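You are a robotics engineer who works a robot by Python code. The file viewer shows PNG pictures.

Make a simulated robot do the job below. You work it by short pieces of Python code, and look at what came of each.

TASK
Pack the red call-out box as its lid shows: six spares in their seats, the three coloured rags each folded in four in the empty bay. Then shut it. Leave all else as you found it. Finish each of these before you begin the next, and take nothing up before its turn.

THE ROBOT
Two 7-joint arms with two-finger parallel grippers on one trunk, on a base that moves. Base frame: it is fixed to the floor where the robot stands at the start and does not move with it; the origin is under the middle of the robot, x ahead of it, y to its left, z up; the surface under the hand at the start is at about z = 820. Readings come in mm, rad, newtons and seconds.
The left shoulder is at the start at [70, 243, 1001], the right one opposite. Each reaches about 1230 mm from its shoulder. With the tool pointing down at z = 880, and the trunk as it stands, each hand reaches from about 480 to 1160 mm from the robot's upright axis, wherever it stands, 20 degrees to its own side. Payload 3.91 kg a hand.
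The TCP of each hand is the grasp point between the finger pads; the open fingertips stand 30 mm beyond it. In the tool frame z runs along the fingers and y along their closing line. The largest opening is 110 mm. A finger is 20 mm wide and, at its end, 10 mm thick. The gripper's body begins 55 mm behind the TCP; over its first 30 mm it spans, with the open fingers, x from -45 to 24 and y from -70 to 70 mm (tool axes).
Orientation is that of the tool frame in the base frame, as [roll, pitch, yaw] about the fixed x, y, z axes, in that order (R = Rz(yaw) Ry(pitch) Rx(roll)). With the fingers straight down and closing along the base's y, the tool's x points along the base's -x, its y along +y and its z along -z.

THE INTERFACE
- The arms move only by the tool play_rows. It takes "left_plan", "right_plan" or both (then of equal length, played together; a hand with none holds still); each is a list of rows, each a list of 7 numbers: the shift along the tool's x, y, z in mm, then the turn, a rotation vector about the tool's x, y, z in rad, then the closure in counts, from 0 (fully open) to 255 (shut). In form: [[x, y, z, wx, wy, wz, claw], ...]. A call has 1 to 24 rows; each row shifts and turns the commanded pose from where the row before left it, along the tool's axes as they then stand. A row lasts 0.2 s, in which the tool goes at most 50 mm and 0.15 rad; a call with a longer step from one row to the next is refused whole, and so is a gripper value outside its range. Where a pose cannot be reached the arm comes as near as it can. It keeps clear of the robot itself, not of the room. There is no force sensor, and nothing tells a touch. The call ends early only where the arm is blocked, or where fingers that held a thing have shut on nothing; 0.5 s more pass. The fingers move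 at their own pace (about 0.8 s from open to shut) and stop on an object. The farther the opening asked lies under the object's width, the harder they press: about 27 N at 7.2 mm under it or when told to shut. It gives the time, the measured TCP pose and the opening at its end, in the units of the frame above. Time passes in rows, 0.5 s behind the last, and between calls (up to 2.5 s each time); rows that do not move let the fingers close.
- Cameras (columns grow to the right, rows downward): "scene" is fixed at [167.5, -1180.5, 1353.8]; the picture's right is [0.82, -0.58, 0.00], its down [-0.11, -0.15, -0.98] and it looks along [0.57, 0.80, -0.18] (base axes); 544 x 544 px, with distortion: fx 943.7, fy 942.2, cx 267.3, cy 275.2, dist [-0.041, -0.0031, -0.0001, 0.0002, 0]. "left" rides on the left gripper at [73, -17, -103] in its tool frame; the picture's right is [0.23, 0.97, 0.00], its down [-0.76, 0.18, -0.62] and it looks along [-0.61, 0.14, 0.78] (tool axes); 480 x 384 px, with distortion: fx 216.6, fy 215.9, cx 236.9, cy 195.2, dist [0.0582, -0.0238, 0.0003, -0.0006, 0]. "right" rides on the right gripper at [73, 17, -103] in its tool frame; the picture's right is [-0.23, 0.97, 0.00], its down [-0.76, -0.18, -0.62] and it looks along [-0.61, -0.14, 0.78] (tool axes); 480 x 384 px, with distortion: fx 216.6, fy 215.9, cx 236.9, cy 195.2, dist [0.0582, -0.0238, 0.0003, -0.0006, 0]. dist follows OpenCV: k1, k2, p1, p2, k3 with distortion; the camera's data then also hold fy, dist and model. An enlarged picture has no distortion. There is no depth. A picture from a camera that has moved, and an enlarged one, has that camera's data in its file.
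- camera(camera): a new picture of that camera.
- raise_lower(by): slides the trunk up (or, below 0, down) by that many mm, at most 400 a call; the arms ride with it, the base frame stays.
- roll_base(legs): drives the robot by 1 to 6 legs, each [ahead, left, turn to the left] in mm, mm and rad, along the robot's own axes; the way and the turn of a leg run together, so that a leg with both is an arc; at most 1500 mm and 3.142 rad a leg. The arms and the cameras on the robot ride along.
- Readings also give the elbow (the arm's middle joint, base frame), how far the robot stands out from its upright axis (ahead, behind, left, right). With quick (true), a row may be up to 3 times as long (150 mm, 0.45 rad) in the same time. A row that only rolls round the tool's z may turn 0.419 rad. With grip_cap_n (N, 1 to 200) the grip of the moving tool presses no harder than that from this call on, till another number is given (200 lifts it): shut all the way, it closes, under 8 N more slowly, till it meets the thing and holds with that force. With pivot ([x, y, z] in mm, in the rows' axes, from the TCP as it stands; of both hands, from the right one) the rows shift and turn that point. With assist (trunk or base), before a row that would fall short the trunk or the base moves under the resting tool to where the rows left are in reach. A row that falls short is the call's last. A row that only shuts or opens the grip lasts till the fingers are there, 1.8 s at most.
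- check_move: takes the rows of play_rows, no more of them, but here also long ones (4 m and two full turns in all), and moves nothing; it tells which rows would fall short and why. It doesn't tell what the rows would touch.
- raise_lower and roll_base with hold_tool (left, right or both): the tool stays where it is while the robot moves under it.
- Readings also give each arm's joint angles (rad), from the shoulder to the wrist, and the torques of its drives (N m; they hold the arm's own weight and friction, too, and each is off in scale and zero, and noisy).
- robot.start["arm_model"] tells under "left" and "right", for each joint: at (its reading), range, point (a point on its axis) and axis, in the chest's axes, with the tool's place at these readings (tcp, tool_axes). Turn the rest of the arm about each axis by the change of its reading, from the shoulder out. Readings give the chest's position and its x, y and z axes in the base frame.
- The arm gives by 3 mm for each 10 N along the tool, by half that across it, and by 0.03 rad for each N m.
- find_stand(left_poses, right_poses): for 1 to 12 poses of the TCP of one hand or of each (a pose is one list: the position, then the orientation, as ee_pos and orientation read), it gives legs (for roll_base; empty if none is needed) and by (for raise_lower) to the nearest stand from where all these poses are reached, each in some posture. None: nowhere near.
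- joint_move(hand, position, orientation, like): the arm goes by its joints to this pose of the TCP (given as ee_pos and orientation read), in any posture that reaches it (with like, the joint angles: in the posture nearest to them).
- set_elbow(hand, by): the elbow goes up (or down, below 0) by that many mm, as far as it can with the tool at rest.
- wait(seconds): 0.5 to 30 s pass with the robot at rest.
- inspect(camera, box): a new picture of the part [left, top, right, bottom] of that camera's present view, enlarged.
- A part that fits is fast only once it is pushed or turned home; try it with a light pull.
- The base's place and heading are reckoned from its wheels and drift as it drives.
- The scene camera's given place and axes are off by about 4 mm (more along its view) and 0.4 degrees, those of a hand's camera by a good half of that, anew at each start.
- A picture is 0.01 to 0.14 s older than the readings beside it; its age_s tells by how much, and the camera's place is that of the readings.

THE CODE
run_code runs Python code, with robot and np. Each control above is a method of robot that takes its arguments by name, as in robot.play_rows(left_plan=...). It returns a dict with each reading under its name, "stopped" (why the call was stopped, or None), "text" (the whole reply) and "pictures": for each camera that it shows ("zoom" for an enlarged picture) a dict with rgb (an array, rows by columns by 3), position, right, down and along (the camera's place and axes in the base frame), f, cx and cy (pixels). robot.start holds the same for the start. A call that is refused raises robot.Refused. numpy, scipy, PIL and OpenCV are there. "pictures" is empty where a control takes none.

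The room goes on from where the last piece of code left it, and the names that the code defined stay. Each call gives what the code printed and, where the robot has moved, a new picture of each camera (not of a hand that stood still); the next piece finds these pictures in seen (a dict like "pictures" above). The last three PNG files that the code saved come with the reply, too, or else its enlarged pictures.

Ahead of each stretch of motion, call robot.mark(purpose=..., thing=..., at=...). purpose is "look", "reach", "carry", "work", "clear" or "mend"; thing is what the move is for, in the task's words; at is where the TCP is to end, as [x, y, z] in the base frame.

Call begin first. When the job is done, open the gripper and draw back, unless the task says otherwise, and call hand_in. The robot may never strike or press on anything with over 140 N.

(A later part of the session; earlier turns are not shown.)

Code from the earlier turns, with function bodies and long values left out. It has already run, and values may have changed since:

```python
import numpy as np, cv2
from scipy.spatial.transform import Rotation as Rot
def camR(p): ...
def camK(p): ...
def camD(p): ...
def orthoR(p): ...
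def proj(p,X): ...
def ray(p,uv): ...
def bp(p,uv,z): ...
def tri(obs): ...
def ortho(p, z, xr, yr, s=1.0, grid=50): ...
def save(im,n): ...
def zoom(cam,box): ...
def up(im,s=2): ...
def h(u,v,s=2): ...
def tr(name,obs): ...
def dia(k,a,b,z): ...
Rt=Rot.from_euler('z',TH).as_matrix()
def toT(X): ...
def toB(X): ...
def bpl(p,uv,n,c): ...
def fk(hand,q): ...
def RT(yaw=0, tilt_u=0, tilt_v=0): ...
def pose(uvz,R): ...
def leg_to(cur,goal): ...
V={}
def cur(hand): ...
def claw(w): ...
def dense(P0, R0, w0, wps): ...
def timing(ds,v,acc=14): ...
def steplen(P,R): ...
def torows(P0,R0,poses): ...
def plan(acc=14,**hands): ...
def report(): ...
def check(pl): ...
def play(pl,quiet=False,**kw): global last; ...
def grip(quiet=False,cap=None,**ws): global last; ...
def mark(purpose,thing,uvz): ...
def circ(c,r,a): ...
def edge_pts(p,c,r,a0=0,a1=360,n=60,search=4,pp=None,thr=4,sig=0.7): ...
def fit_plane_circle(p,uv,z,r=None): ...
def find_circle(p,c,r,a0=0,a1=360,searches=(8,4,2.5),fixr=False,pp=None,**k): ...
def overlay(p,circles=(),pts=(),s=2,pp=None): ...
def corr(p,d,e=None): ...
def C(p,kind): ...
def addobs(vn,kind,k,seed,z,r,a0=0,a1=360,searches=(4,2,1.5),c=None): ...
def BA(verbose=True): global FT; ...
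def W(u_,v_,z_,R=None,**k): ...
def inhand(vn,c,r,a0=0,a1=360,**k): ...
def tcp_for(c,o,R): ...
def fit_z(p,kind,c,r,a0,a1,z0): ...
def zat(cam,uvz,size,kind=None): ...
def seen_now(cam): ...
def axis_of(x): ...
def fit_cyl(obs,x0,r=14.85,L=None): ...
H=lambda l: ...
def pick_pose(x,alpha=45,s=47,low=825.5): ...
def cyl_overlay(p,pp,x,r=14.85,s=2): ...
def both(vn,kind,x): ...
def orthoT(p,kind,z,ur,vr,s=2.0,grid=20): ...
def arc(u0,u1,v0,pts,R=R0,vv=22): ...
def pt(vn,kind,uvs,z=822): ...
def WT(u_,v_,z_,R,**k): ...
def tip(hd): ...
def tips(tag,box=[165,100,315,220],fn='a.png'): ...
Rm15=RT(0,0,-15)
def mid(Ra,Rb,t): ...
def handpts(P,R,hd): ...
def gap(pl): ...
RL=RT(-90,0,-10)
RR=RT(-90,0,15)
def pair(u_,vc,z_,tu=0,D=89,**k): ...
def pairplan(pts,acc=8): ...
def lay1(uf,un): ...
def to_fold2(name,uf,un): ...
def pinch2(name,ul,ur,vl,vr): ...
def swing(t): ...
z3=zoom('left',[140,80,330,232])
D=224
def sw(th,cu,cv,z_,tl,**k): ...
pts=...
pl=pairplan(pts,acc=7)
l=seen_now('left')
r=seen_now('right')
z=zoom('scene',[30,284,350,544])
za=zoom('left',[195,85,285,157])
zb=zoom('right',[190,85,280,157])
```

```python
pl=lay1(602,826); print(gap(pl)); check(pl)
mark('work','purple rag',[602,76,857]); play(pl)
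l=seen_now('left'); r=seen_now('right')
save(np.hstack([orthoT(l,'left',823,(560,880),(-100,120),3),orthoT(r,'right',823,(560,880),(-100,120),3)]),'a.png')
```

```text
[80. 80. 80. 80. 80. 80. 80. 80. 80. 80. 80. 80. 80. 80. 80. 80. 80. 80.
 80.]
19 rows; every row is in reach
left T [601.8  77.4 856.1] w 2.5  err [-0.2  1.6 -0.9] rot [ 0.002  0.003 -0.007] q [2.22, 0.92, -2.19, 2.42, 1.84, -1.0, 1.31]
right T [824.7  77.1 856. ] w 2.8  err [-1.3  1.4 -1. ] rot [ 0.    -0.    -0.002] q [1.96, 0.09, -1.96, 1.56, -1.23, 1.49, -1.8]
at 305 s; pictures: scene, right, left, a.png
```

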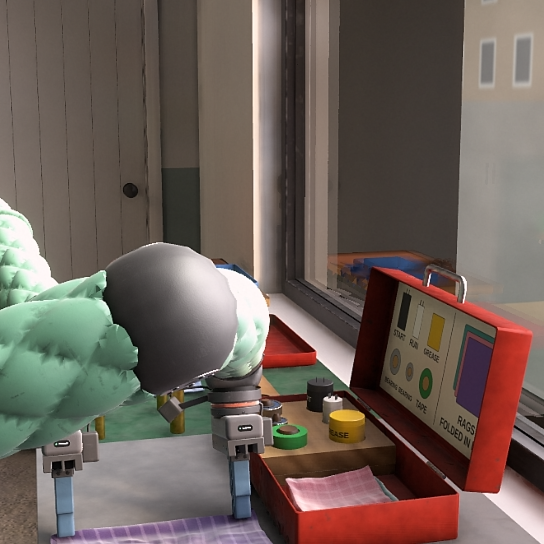

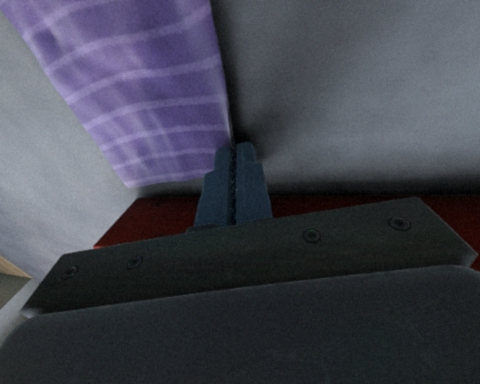

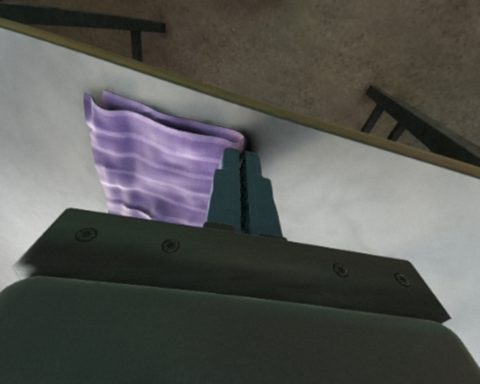

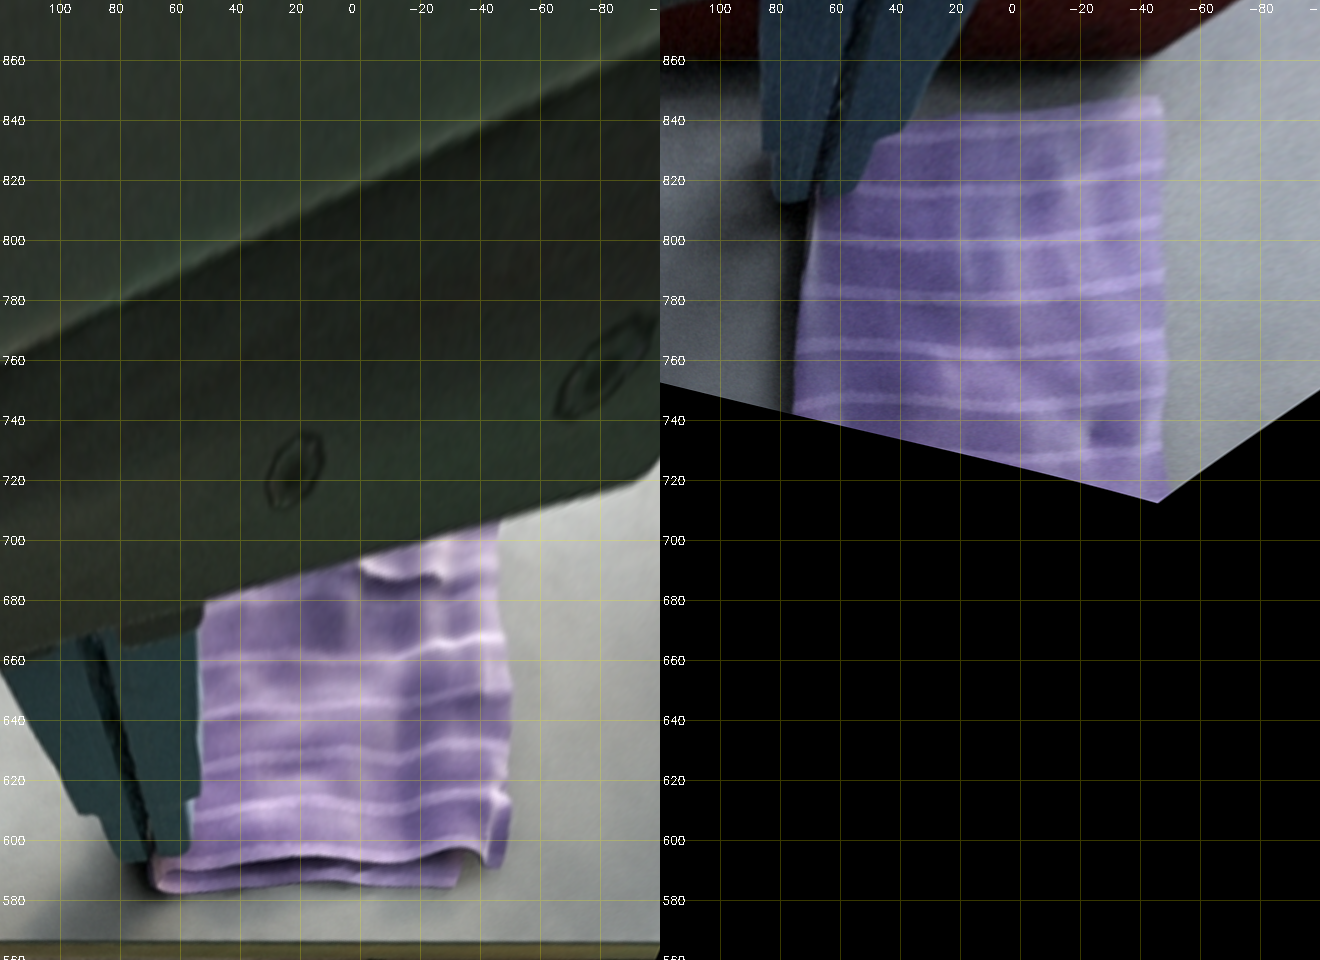

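```python
name='purple rag'
mark('clear',name,[602,100,862])
play(plan(acc=4,left=[WT(602,78,828.5,Rm15,w=26,v=4),WT(602,92,833,Rm15,v=6)],right=[WT(826,78,828.5,Rm15,w=26,v=4),WT(826,92,833,Rm15,v=6)]),quiet=True)
pl=plan(left=[WT(602,105,905,mid(Rm15,RL,.1),r=40),WT(635,135,935,mid(Rm15,RL,.55),r=40),WT(716,88,930,RL,w=42)],
        right=[WT(823,70,910,mid(Rm15,RR,.1),r=40),WT(800,-50,935,mid(Rm15,RR,.55),r=40),WT(715,-42,930,RR,w=42)])
print(gap(pl)); check(pl); assert gap(pl).min()>20
mark('reach',name,[714,69,851]); play(pl)
a=seen_now('left'); b=seen_now('right'); V['Lp4']=a; V['Rp4']=b
save(np.hstack([orthoT(a,'left',823,(560,880),(-90,110),3),orthoT(b,'right',823,(560,880),(-90,110),3)]),'a.png')
```

```text
[ 80.  81.  81.  81.  85.  91. 101. 110. 111. 105.  93.  78.  65.  57.
  54.  53.]
16 rows; every row is in reach
left T [716.   93.8 958.6] w 40.5  err [ 0.   0.6 -0.9] rot [-0.001  0.002 -0.009] q [2.11, 0.9, -1.89, 2.13, 1.97, -1.33, -0.43]
right T [713.3 -48.  958.2] w 41.8  err [-1.7  1.8 -0.8] rot [-0.002  0.002  0.   ] q [2.24, 0.51, -2.04, 2.05, -1.01, 0.99, -0.29]
at 311 s; pictures: scene, right, left, a.png
```

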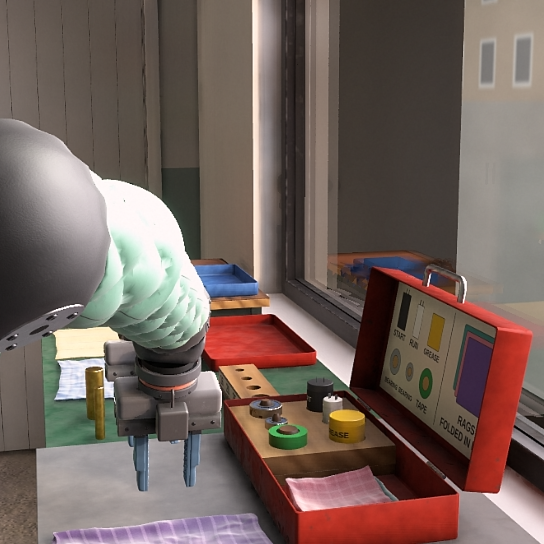

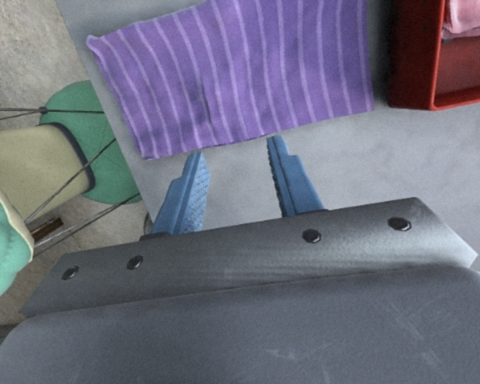

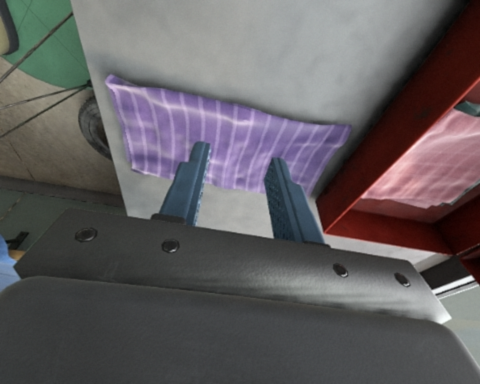

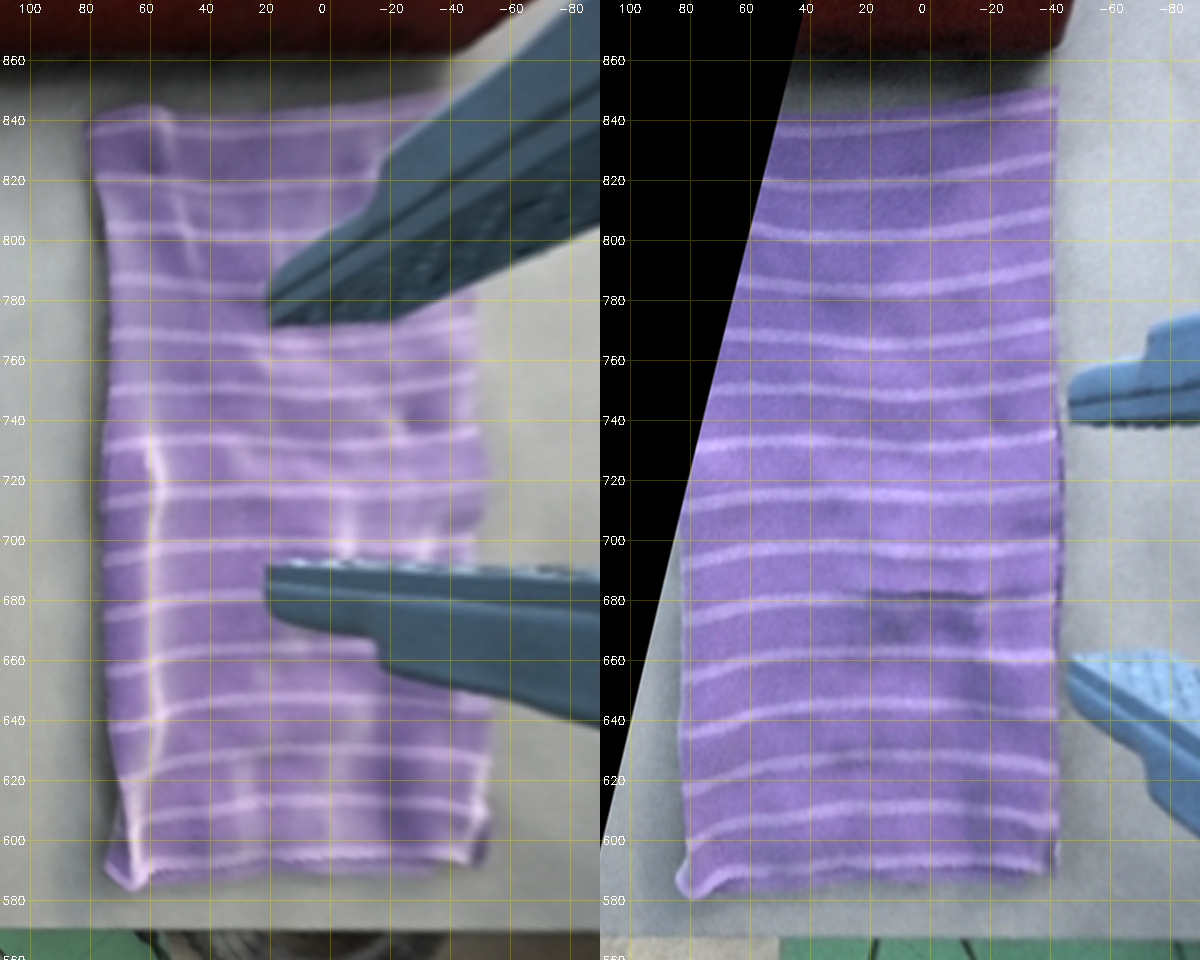

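```python
z1=zoom('right',[130,80,290,208]); z2=zoom('right',[250,50,390,162]); z3=zoom('left',[180,140,290,228])
save(np.hstack([up(z1['rgb'],2),up(z2['rgb'],2)]),'a.png'); save(up(z3['rgb'],2),'b.png')
```

```text
at 311 s; pictures: a.png, b.png
```

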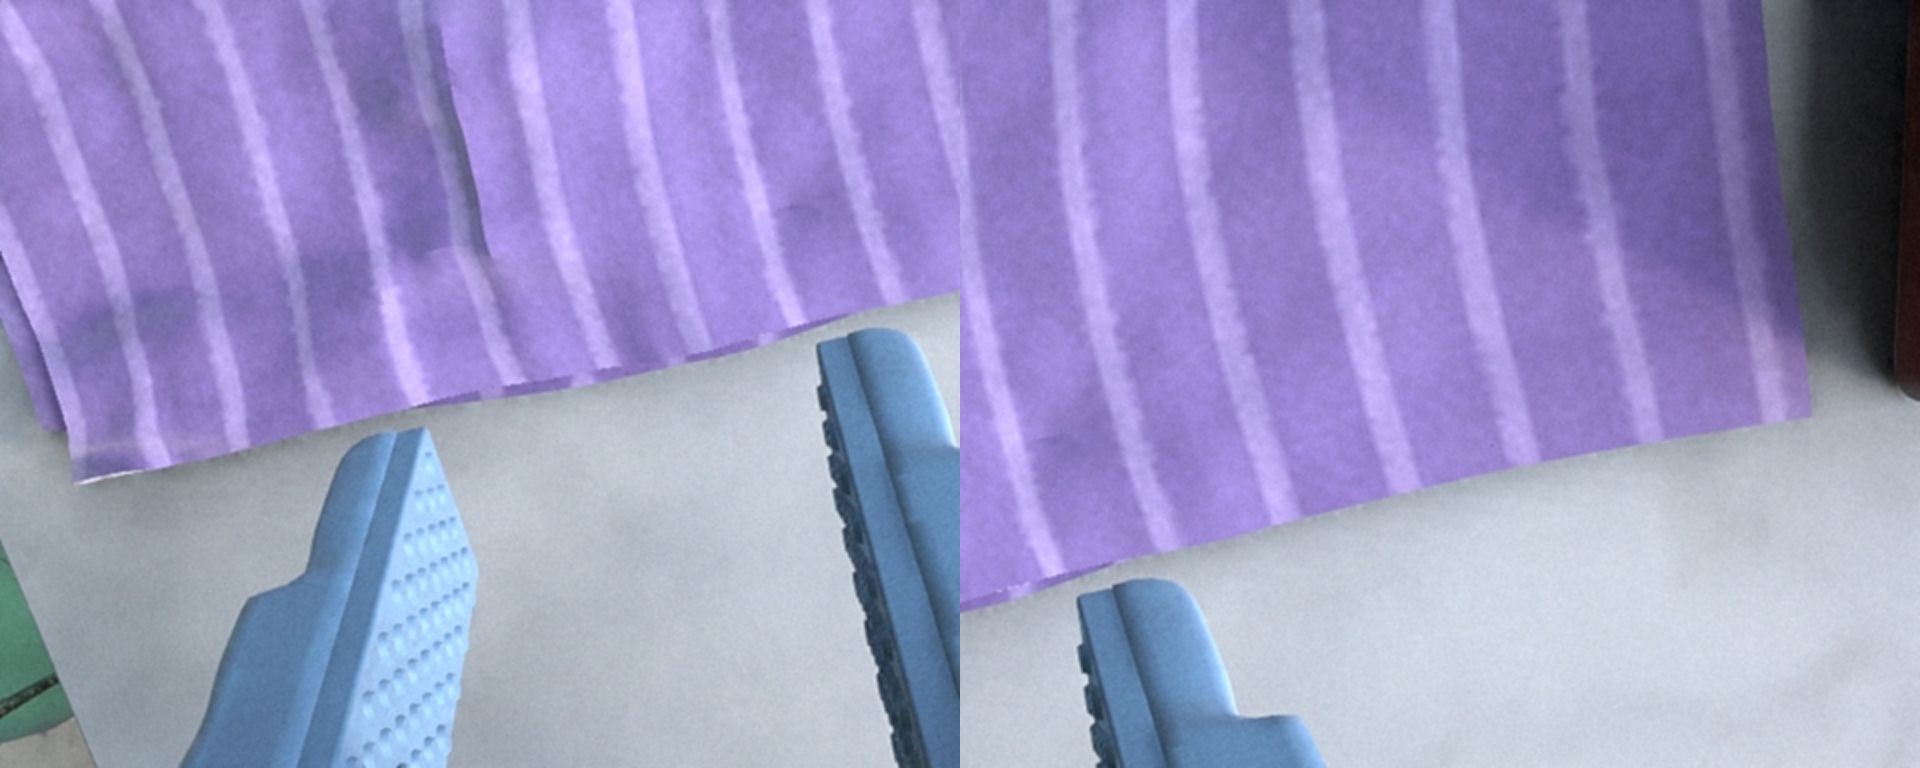

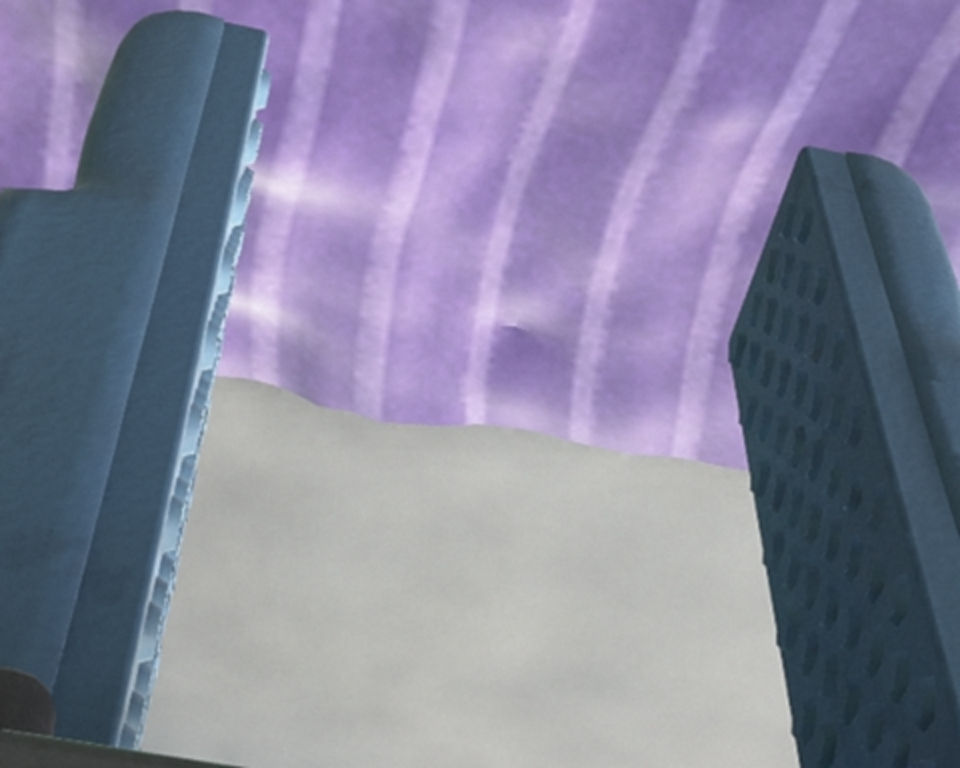

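```python
print(pinch2('purple rag',715,718,64,-25))
```

```text
left T [715.   70.2 852.7] w 40.5  err [0.  1.  2.9] rot [ 0.001 -0.    -0.005] q [1.99, 0.86, -1.97, 2.17, 1.81, -1.2, -0.36]
right T [716.5 -30.4 853.7] w 42.0  err [-1.5  2.4  3.9] rot [ 0.002 -0.003  0.001] q [2.15, 0.43, -2.13, 2.06, -1.16, 0.83, -0.22]
left T [715.   70.2 852.7] w 4.2  err [0.  1.  2.9] rot [-0.001 -0.004 -0.004] q [1.99, 0.86, -1.96, 2.17, 1.81, -1.2, -0.35]
right T [717.  -30.8 853.8] w 7.5  err [-1.  2.  4.] rot [0.007 0.002 0.   ] q [2.14, 0.44, -2.13, 2.06, -1.15, 0.84, -0.22]
(4.2, 7.5)
at 318 s; pictures: scene, right, left, b.png
```

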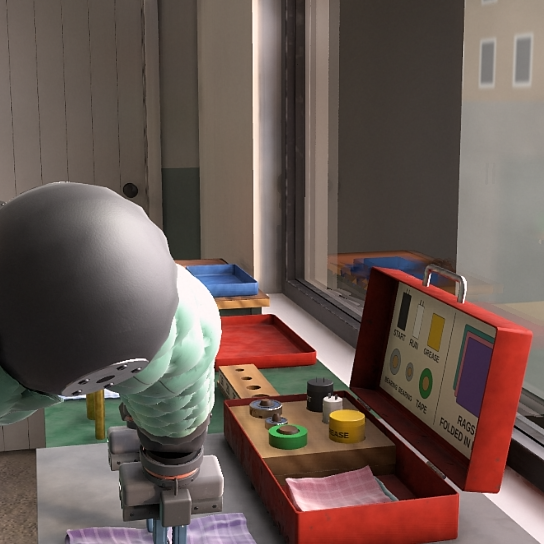

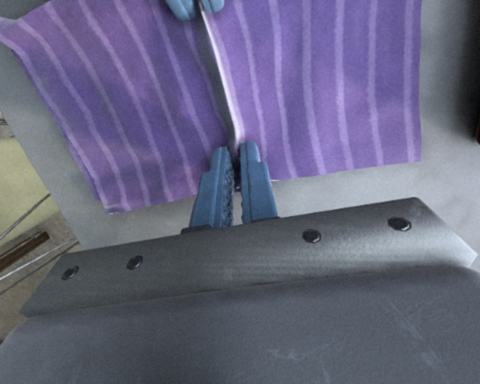

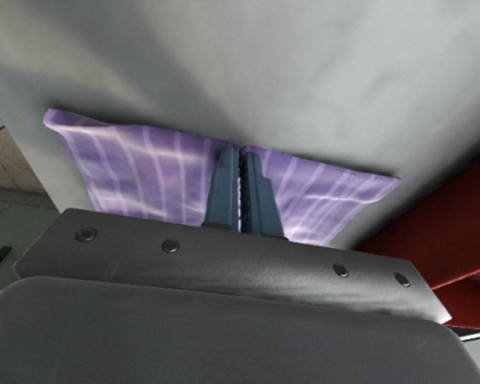

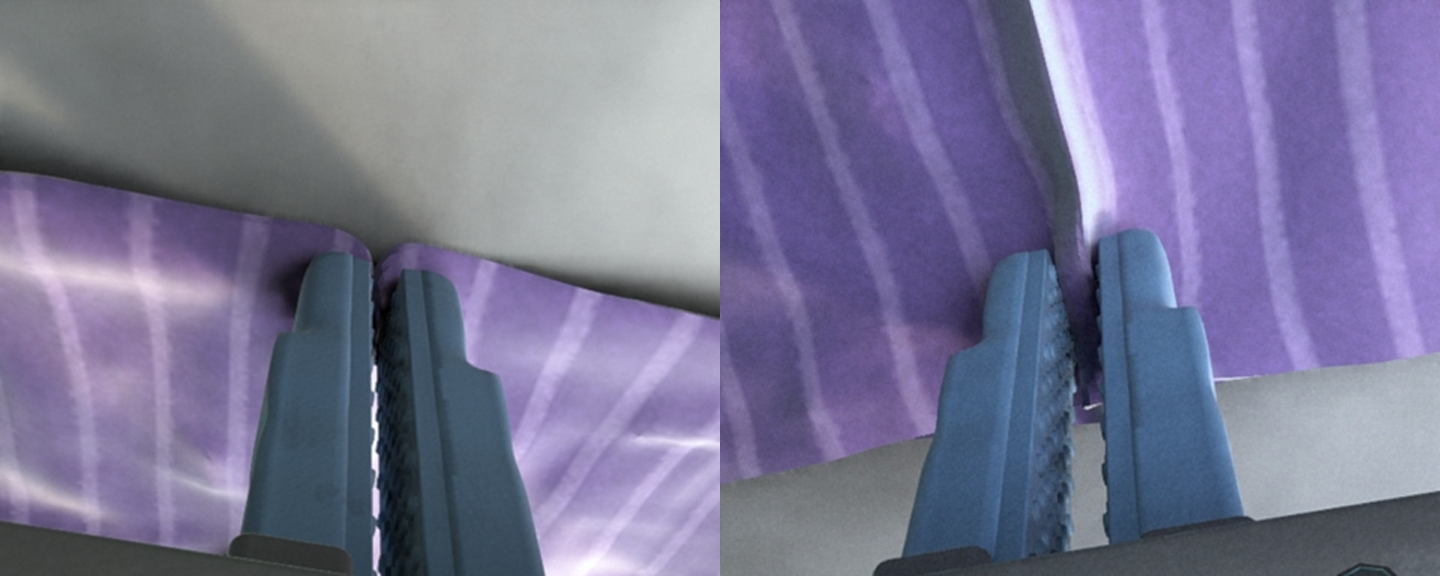

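```python
def pair2(u_,vc,z_,tu=0,D=89,**k):
    return WT(u_,vc+D/2,z_,RT(-90,tu,-10),**k),WT(u_+2,vc-D/2,z_+.5,RT(-90,tu,15),**k)
mark('carry','purple rag',[715,69,925])
play(pairplan([pair2(715,19.5,895,v=18)],acc=7))
z=zoom('scene',[60,394,300,544]); save(up(z['rgb'],2),'a.png'); tips('x',[140,60,330,212],'b.png')
```

```text
left T [714.8  70.2 924.1] w 2.0  err [-0.2  1.  -0.4] rot [-0.001 -0.    -0.005] q [2.07, 0.86, -1.91, 2.15, 1.92, -1.27, -0.38]
right T [715.7 -30.6 924.2] w 6.5  err [-1.3  2.2 -0.3] rot [ 0.005  0.005 -0.001] q [2.21, 0.47, -2.06, 2.04, -1.05, 0.93, -0.26]
at 320 s; pictures: scene, right, left, a.png, b.png
```

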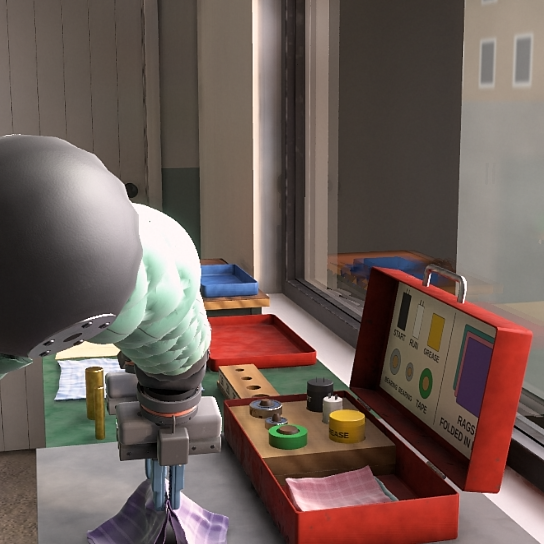

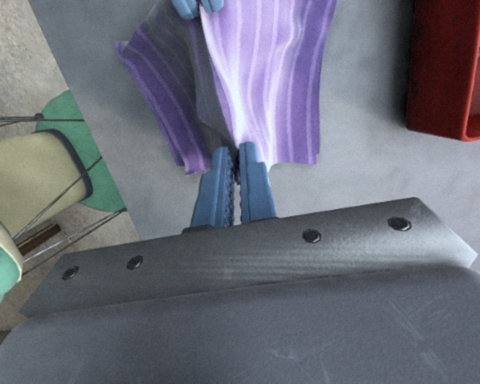

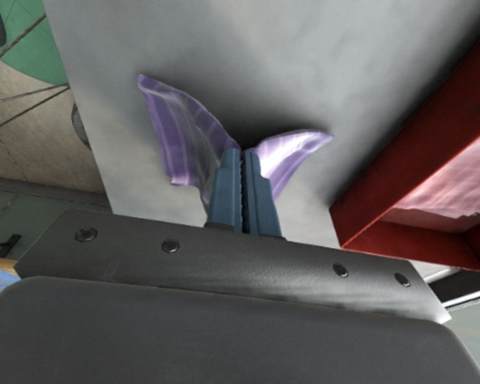

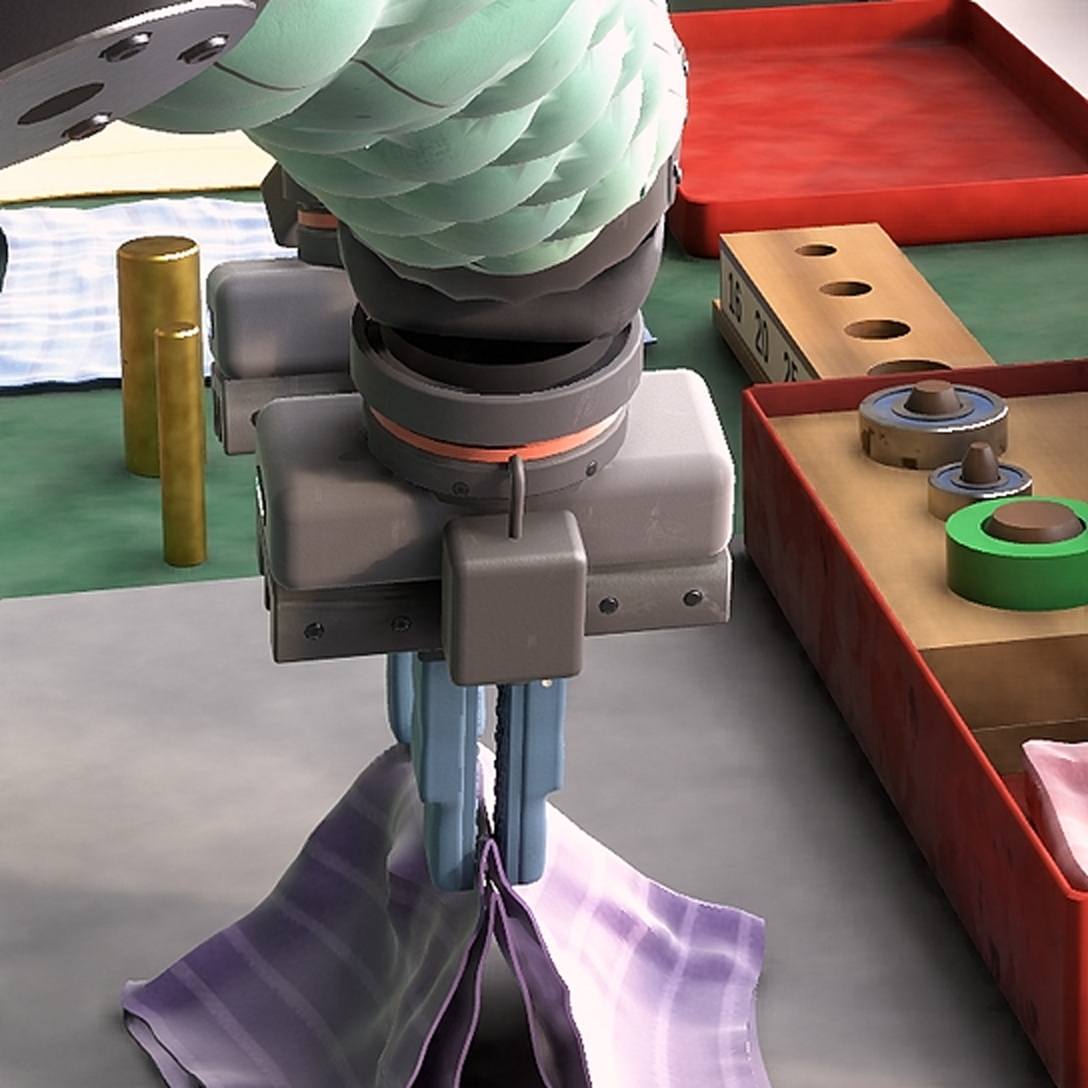

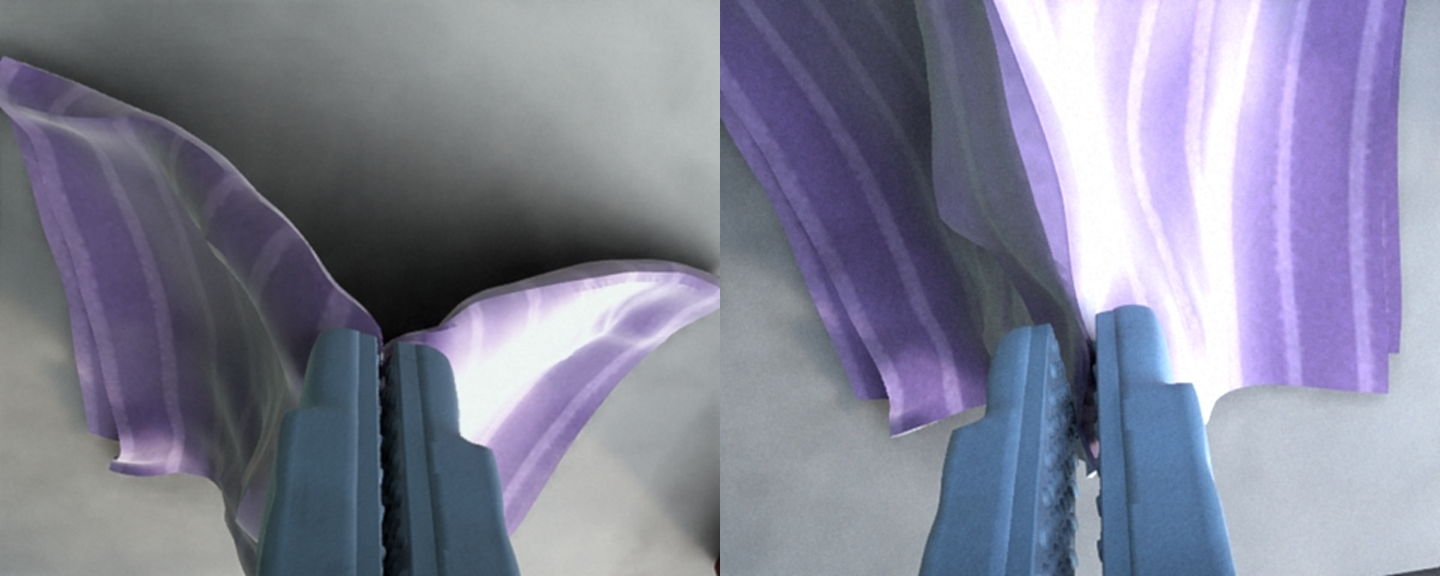

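```python
mark('carry','purple rag',[900,115,1055])
pl=pairplan([pair2(715,19.5,955,r=25,v=22),pair2(800,48,1028,r=40,v=26),pair2(900,66,1025,v=22)],acc=6); print(gap(pl)); check(pl)
play(pl)
z=zoom('scene',[190,324,410,544]); save(up(z['rgb'],2),'a.png'); tips('x',[110,40,370,248],'b.png')
```

```text
[22. 22. 22. 22. 22. 22. 22. 22. 22. 22. 22. 22. 22. 22. 22. 22.]
16 rows; every row is in reach
left T [ 900.5  115.3 1054.1] w 2.0  err [ 0.5 -0.4 -0.4] rot [-0.001 -0.    -0.005] q [2.09, 0.73, -1.85, 1.62, 2.07, -1.49, -0.72]
right T [ 901.7   15.  1053.8] w 6.5  err [-0.3  1.2 -0.7] rot [ 0.002 -0.     0.002] q [2.15, 0.31, -1.94, 1.48, -0.87, 1.24, -0.57]
at 325 s; pictures: scene, right, left, a.png, b.png
```

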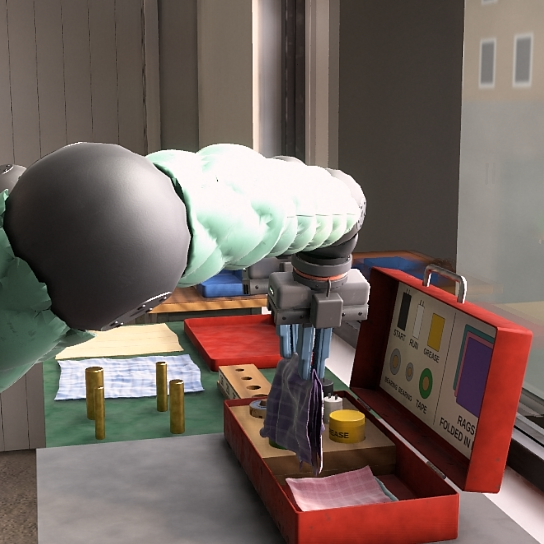

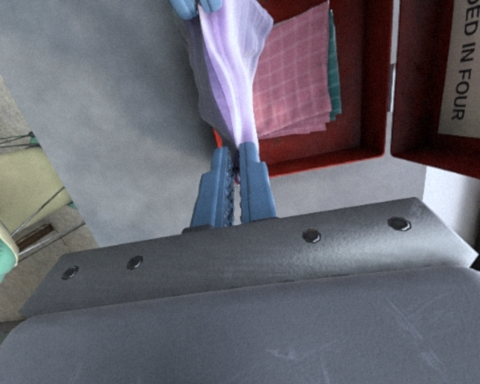

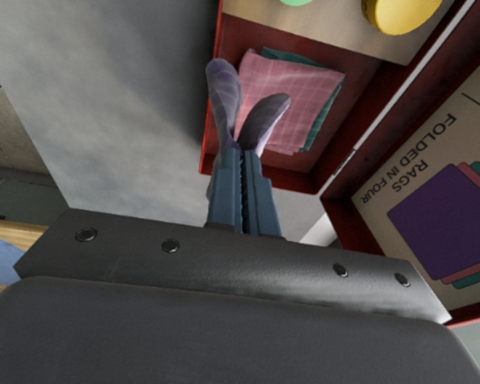

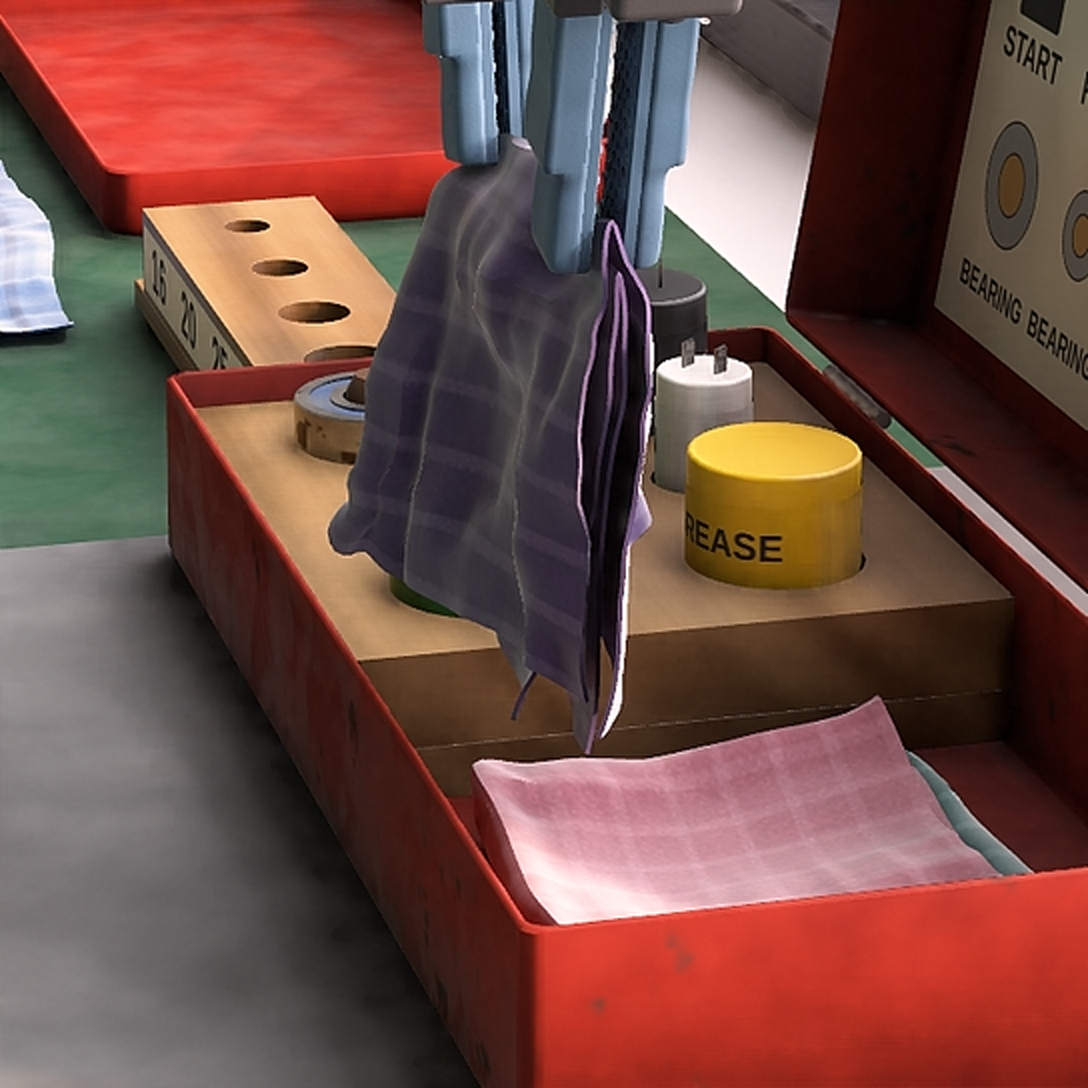

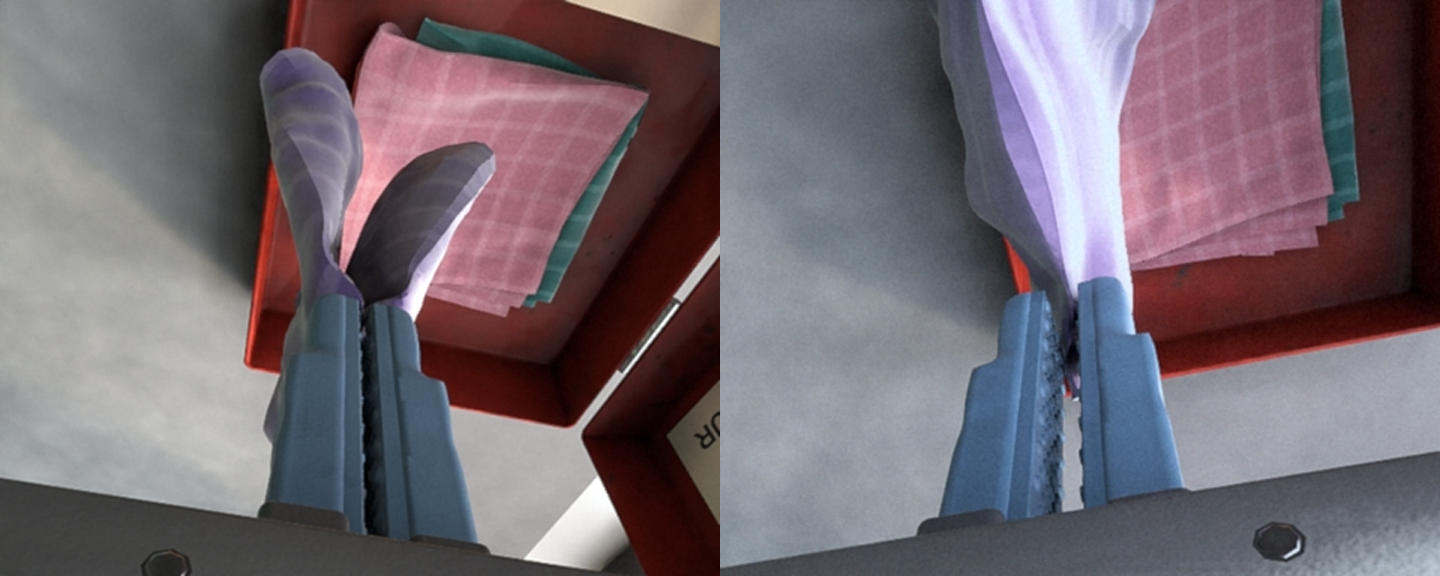

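```python
Lz=C(V['Lxz'],'left'); Rz=C(V['Rxz'],'right'); Sz=C(z,'scene')
X,e=tri([(Lz,h(270,65,1.5)),(Sz,h(335,540,2))]); print('near-left',np.round(toT(X)),e)
X,e=tri([(Lz,h(492,160,1.5)),(Sz,h(650,520,2))]); print('far-left',np.round(toT(X)),e)
X,e=tri([(Lz,h(646,93,1.5)),(Sz,h(877,697,2))]); print('pink far-left',np.round(toT(X)),e)
X,e=tri([(Lz,h(385,25,1.5)),(Sz,h(476,762,2))]); print('pink near-left',np.round(toT(X)),e)
print(np.round(toT(bpl(Sz,h(588,752,2),Rt[:,1],toB([900,5,900])@Rt[:,1])[0])))
```

```text
near-left [862. 127. 915.] [array([-2.7, -1.4]), array([ 2.6, -0. ])]
far-left [947. 115. 917.] [array([-0.3, -0.2]), array([ 0.3, -0.1])]
pink far-left [1019.  131.  852.] [array([0.6, 0.4]), array([-0.7,  0.4])]
pink near-left [902. 129. 846.] [array([-1.1, -0.7]), array([ 1.4, -0.2])]
[897.   5. 899.]
at 325 s; pictures: none, as the robot has not moved
```

```python
pl=pairplan([pair2(975,62,1012,14,r=30,v=20),pair2(1038,60,988,28,v=16)],acc=5); print(gap(pl)); check(pl)
mark('carry','purple rag',[1024,109,1014]); play(pl)
z=zoom('scene',[260,364,440,544]); save(up(z['rgb'],2),'a.png'); tips('x',[110,40,370,248],'b.png')
```

```text
[22. 22. 22. 22. 22. 22. 22. 22. 22. 22. 22. 22. 22.]
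13 rows; every row is in reach
left T [1024.3  109.4 1012.9] w 2.0  err [ 0.2 -0.3 -1.2] rot [-0.003 -0.004 -0.008] q [2.02, 0.69, -1.89, 1.58, 1.66, -1.09, -0.73]
right T [1025.9    9.2 1013.1] w 6.5  err [-0.5  1.5 -1. ] rot [-0.002  0.     0.002] q [2.14, 0.26, -2.08, 1.42, -1.27, 0.86, -0.55]
at 330 s; pictures: scene, right, left, a.png, b.png
```

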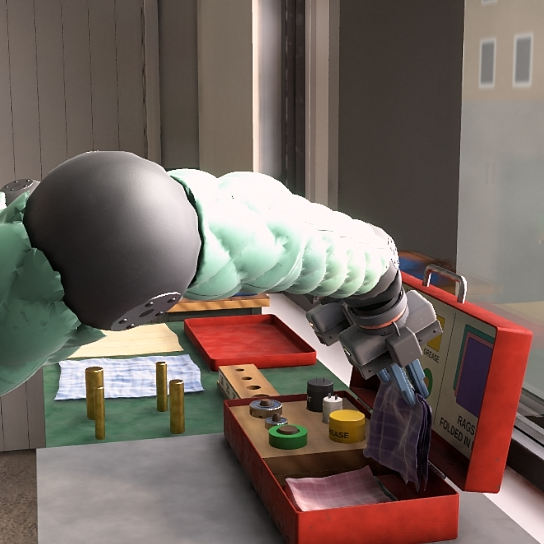

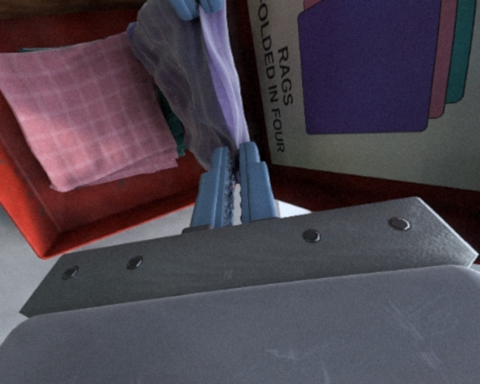

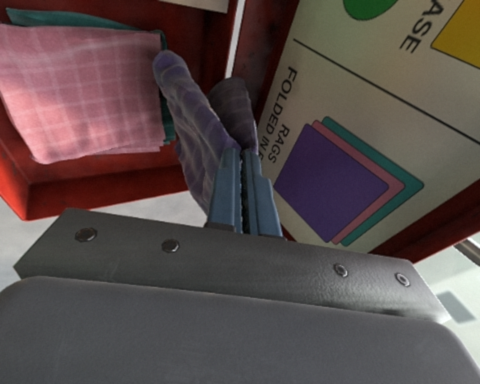

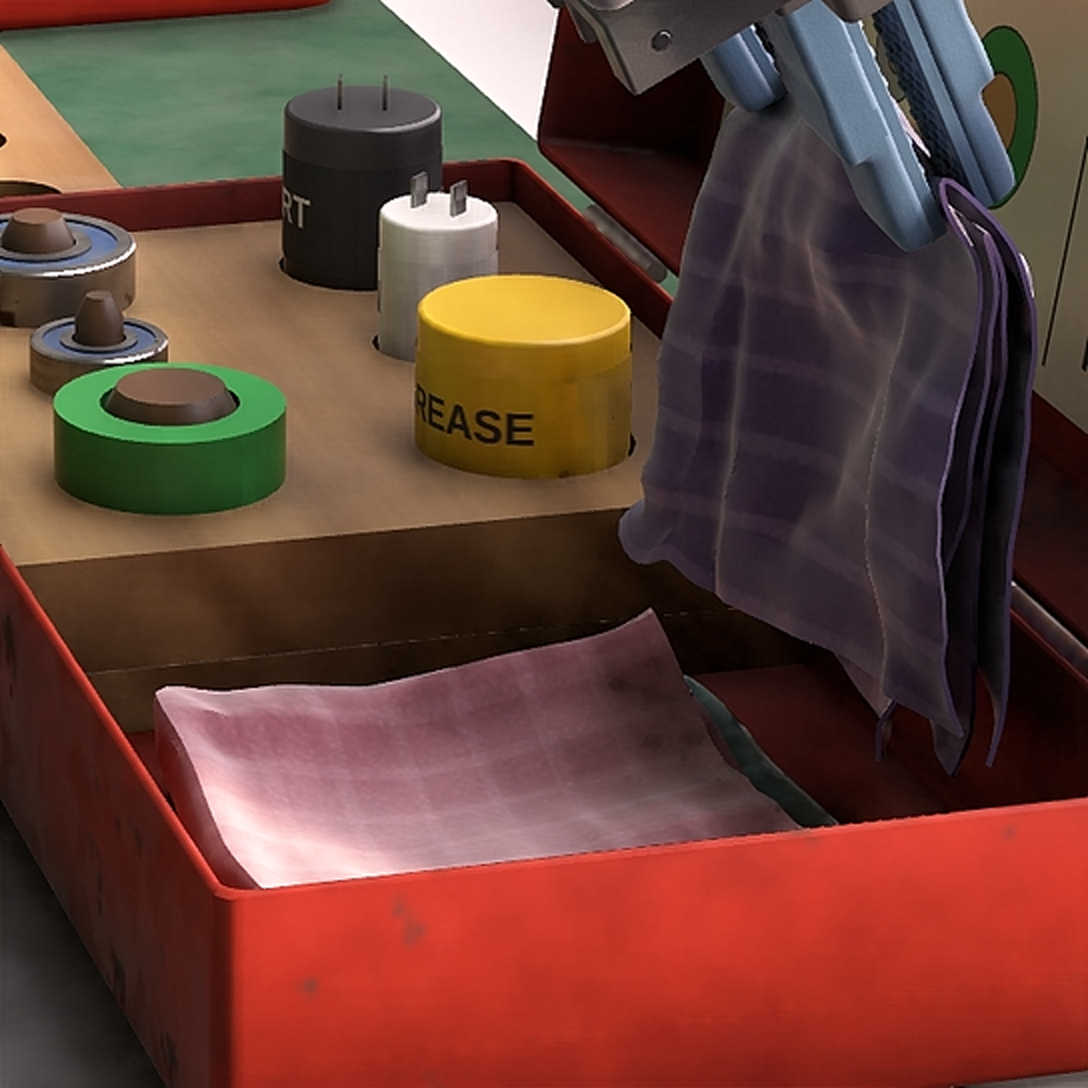

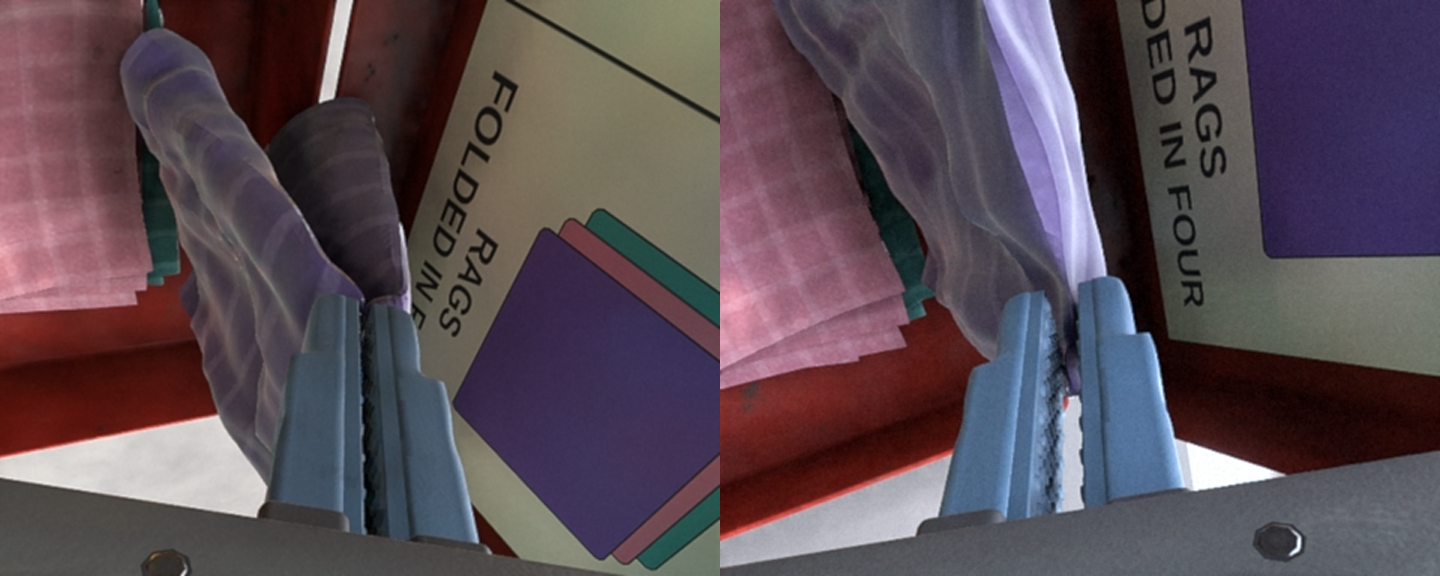

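```python
pl=pairplan([pair2(1043,60,962,28,r=10,v=11),pair2(1003,60,947,26,r=15,v=11),pair2(980,60,930,22,v=11)],acc=5); print(gap(pl)); check(pl)
mark('carry','purple rag',[902,110,886]); play(pl)
z=zoom('scene',[260,364,440,544]); save(up(z['rgb'],2),'a.png'); tips('x',[110,40,370,248],'b.png')
```

```text
[22. 22. 22. 22. 22. 22. 22. 22. 22. 22. 22.]
11 rows; every row is in reach
left T [969.4 109.6 956.2] w 2.0  err [ 0.5 -0.1 -1.2] rot [ 0.001 -0.003 -0.007] q [2.01, 0.74, -1.92, 1.7, 1.67, -1.11, -0.66]
right T [970.1   9.  955.7] w 6.5  err [-1.   1.3 -1.7] rot [0.    0.004 0.001] q [2.13, 0.29, -2.1, 1.56, -1.26, 0.86, -0.46]
at 333 s; pictures: scene, right, left, a.png, b.png
```

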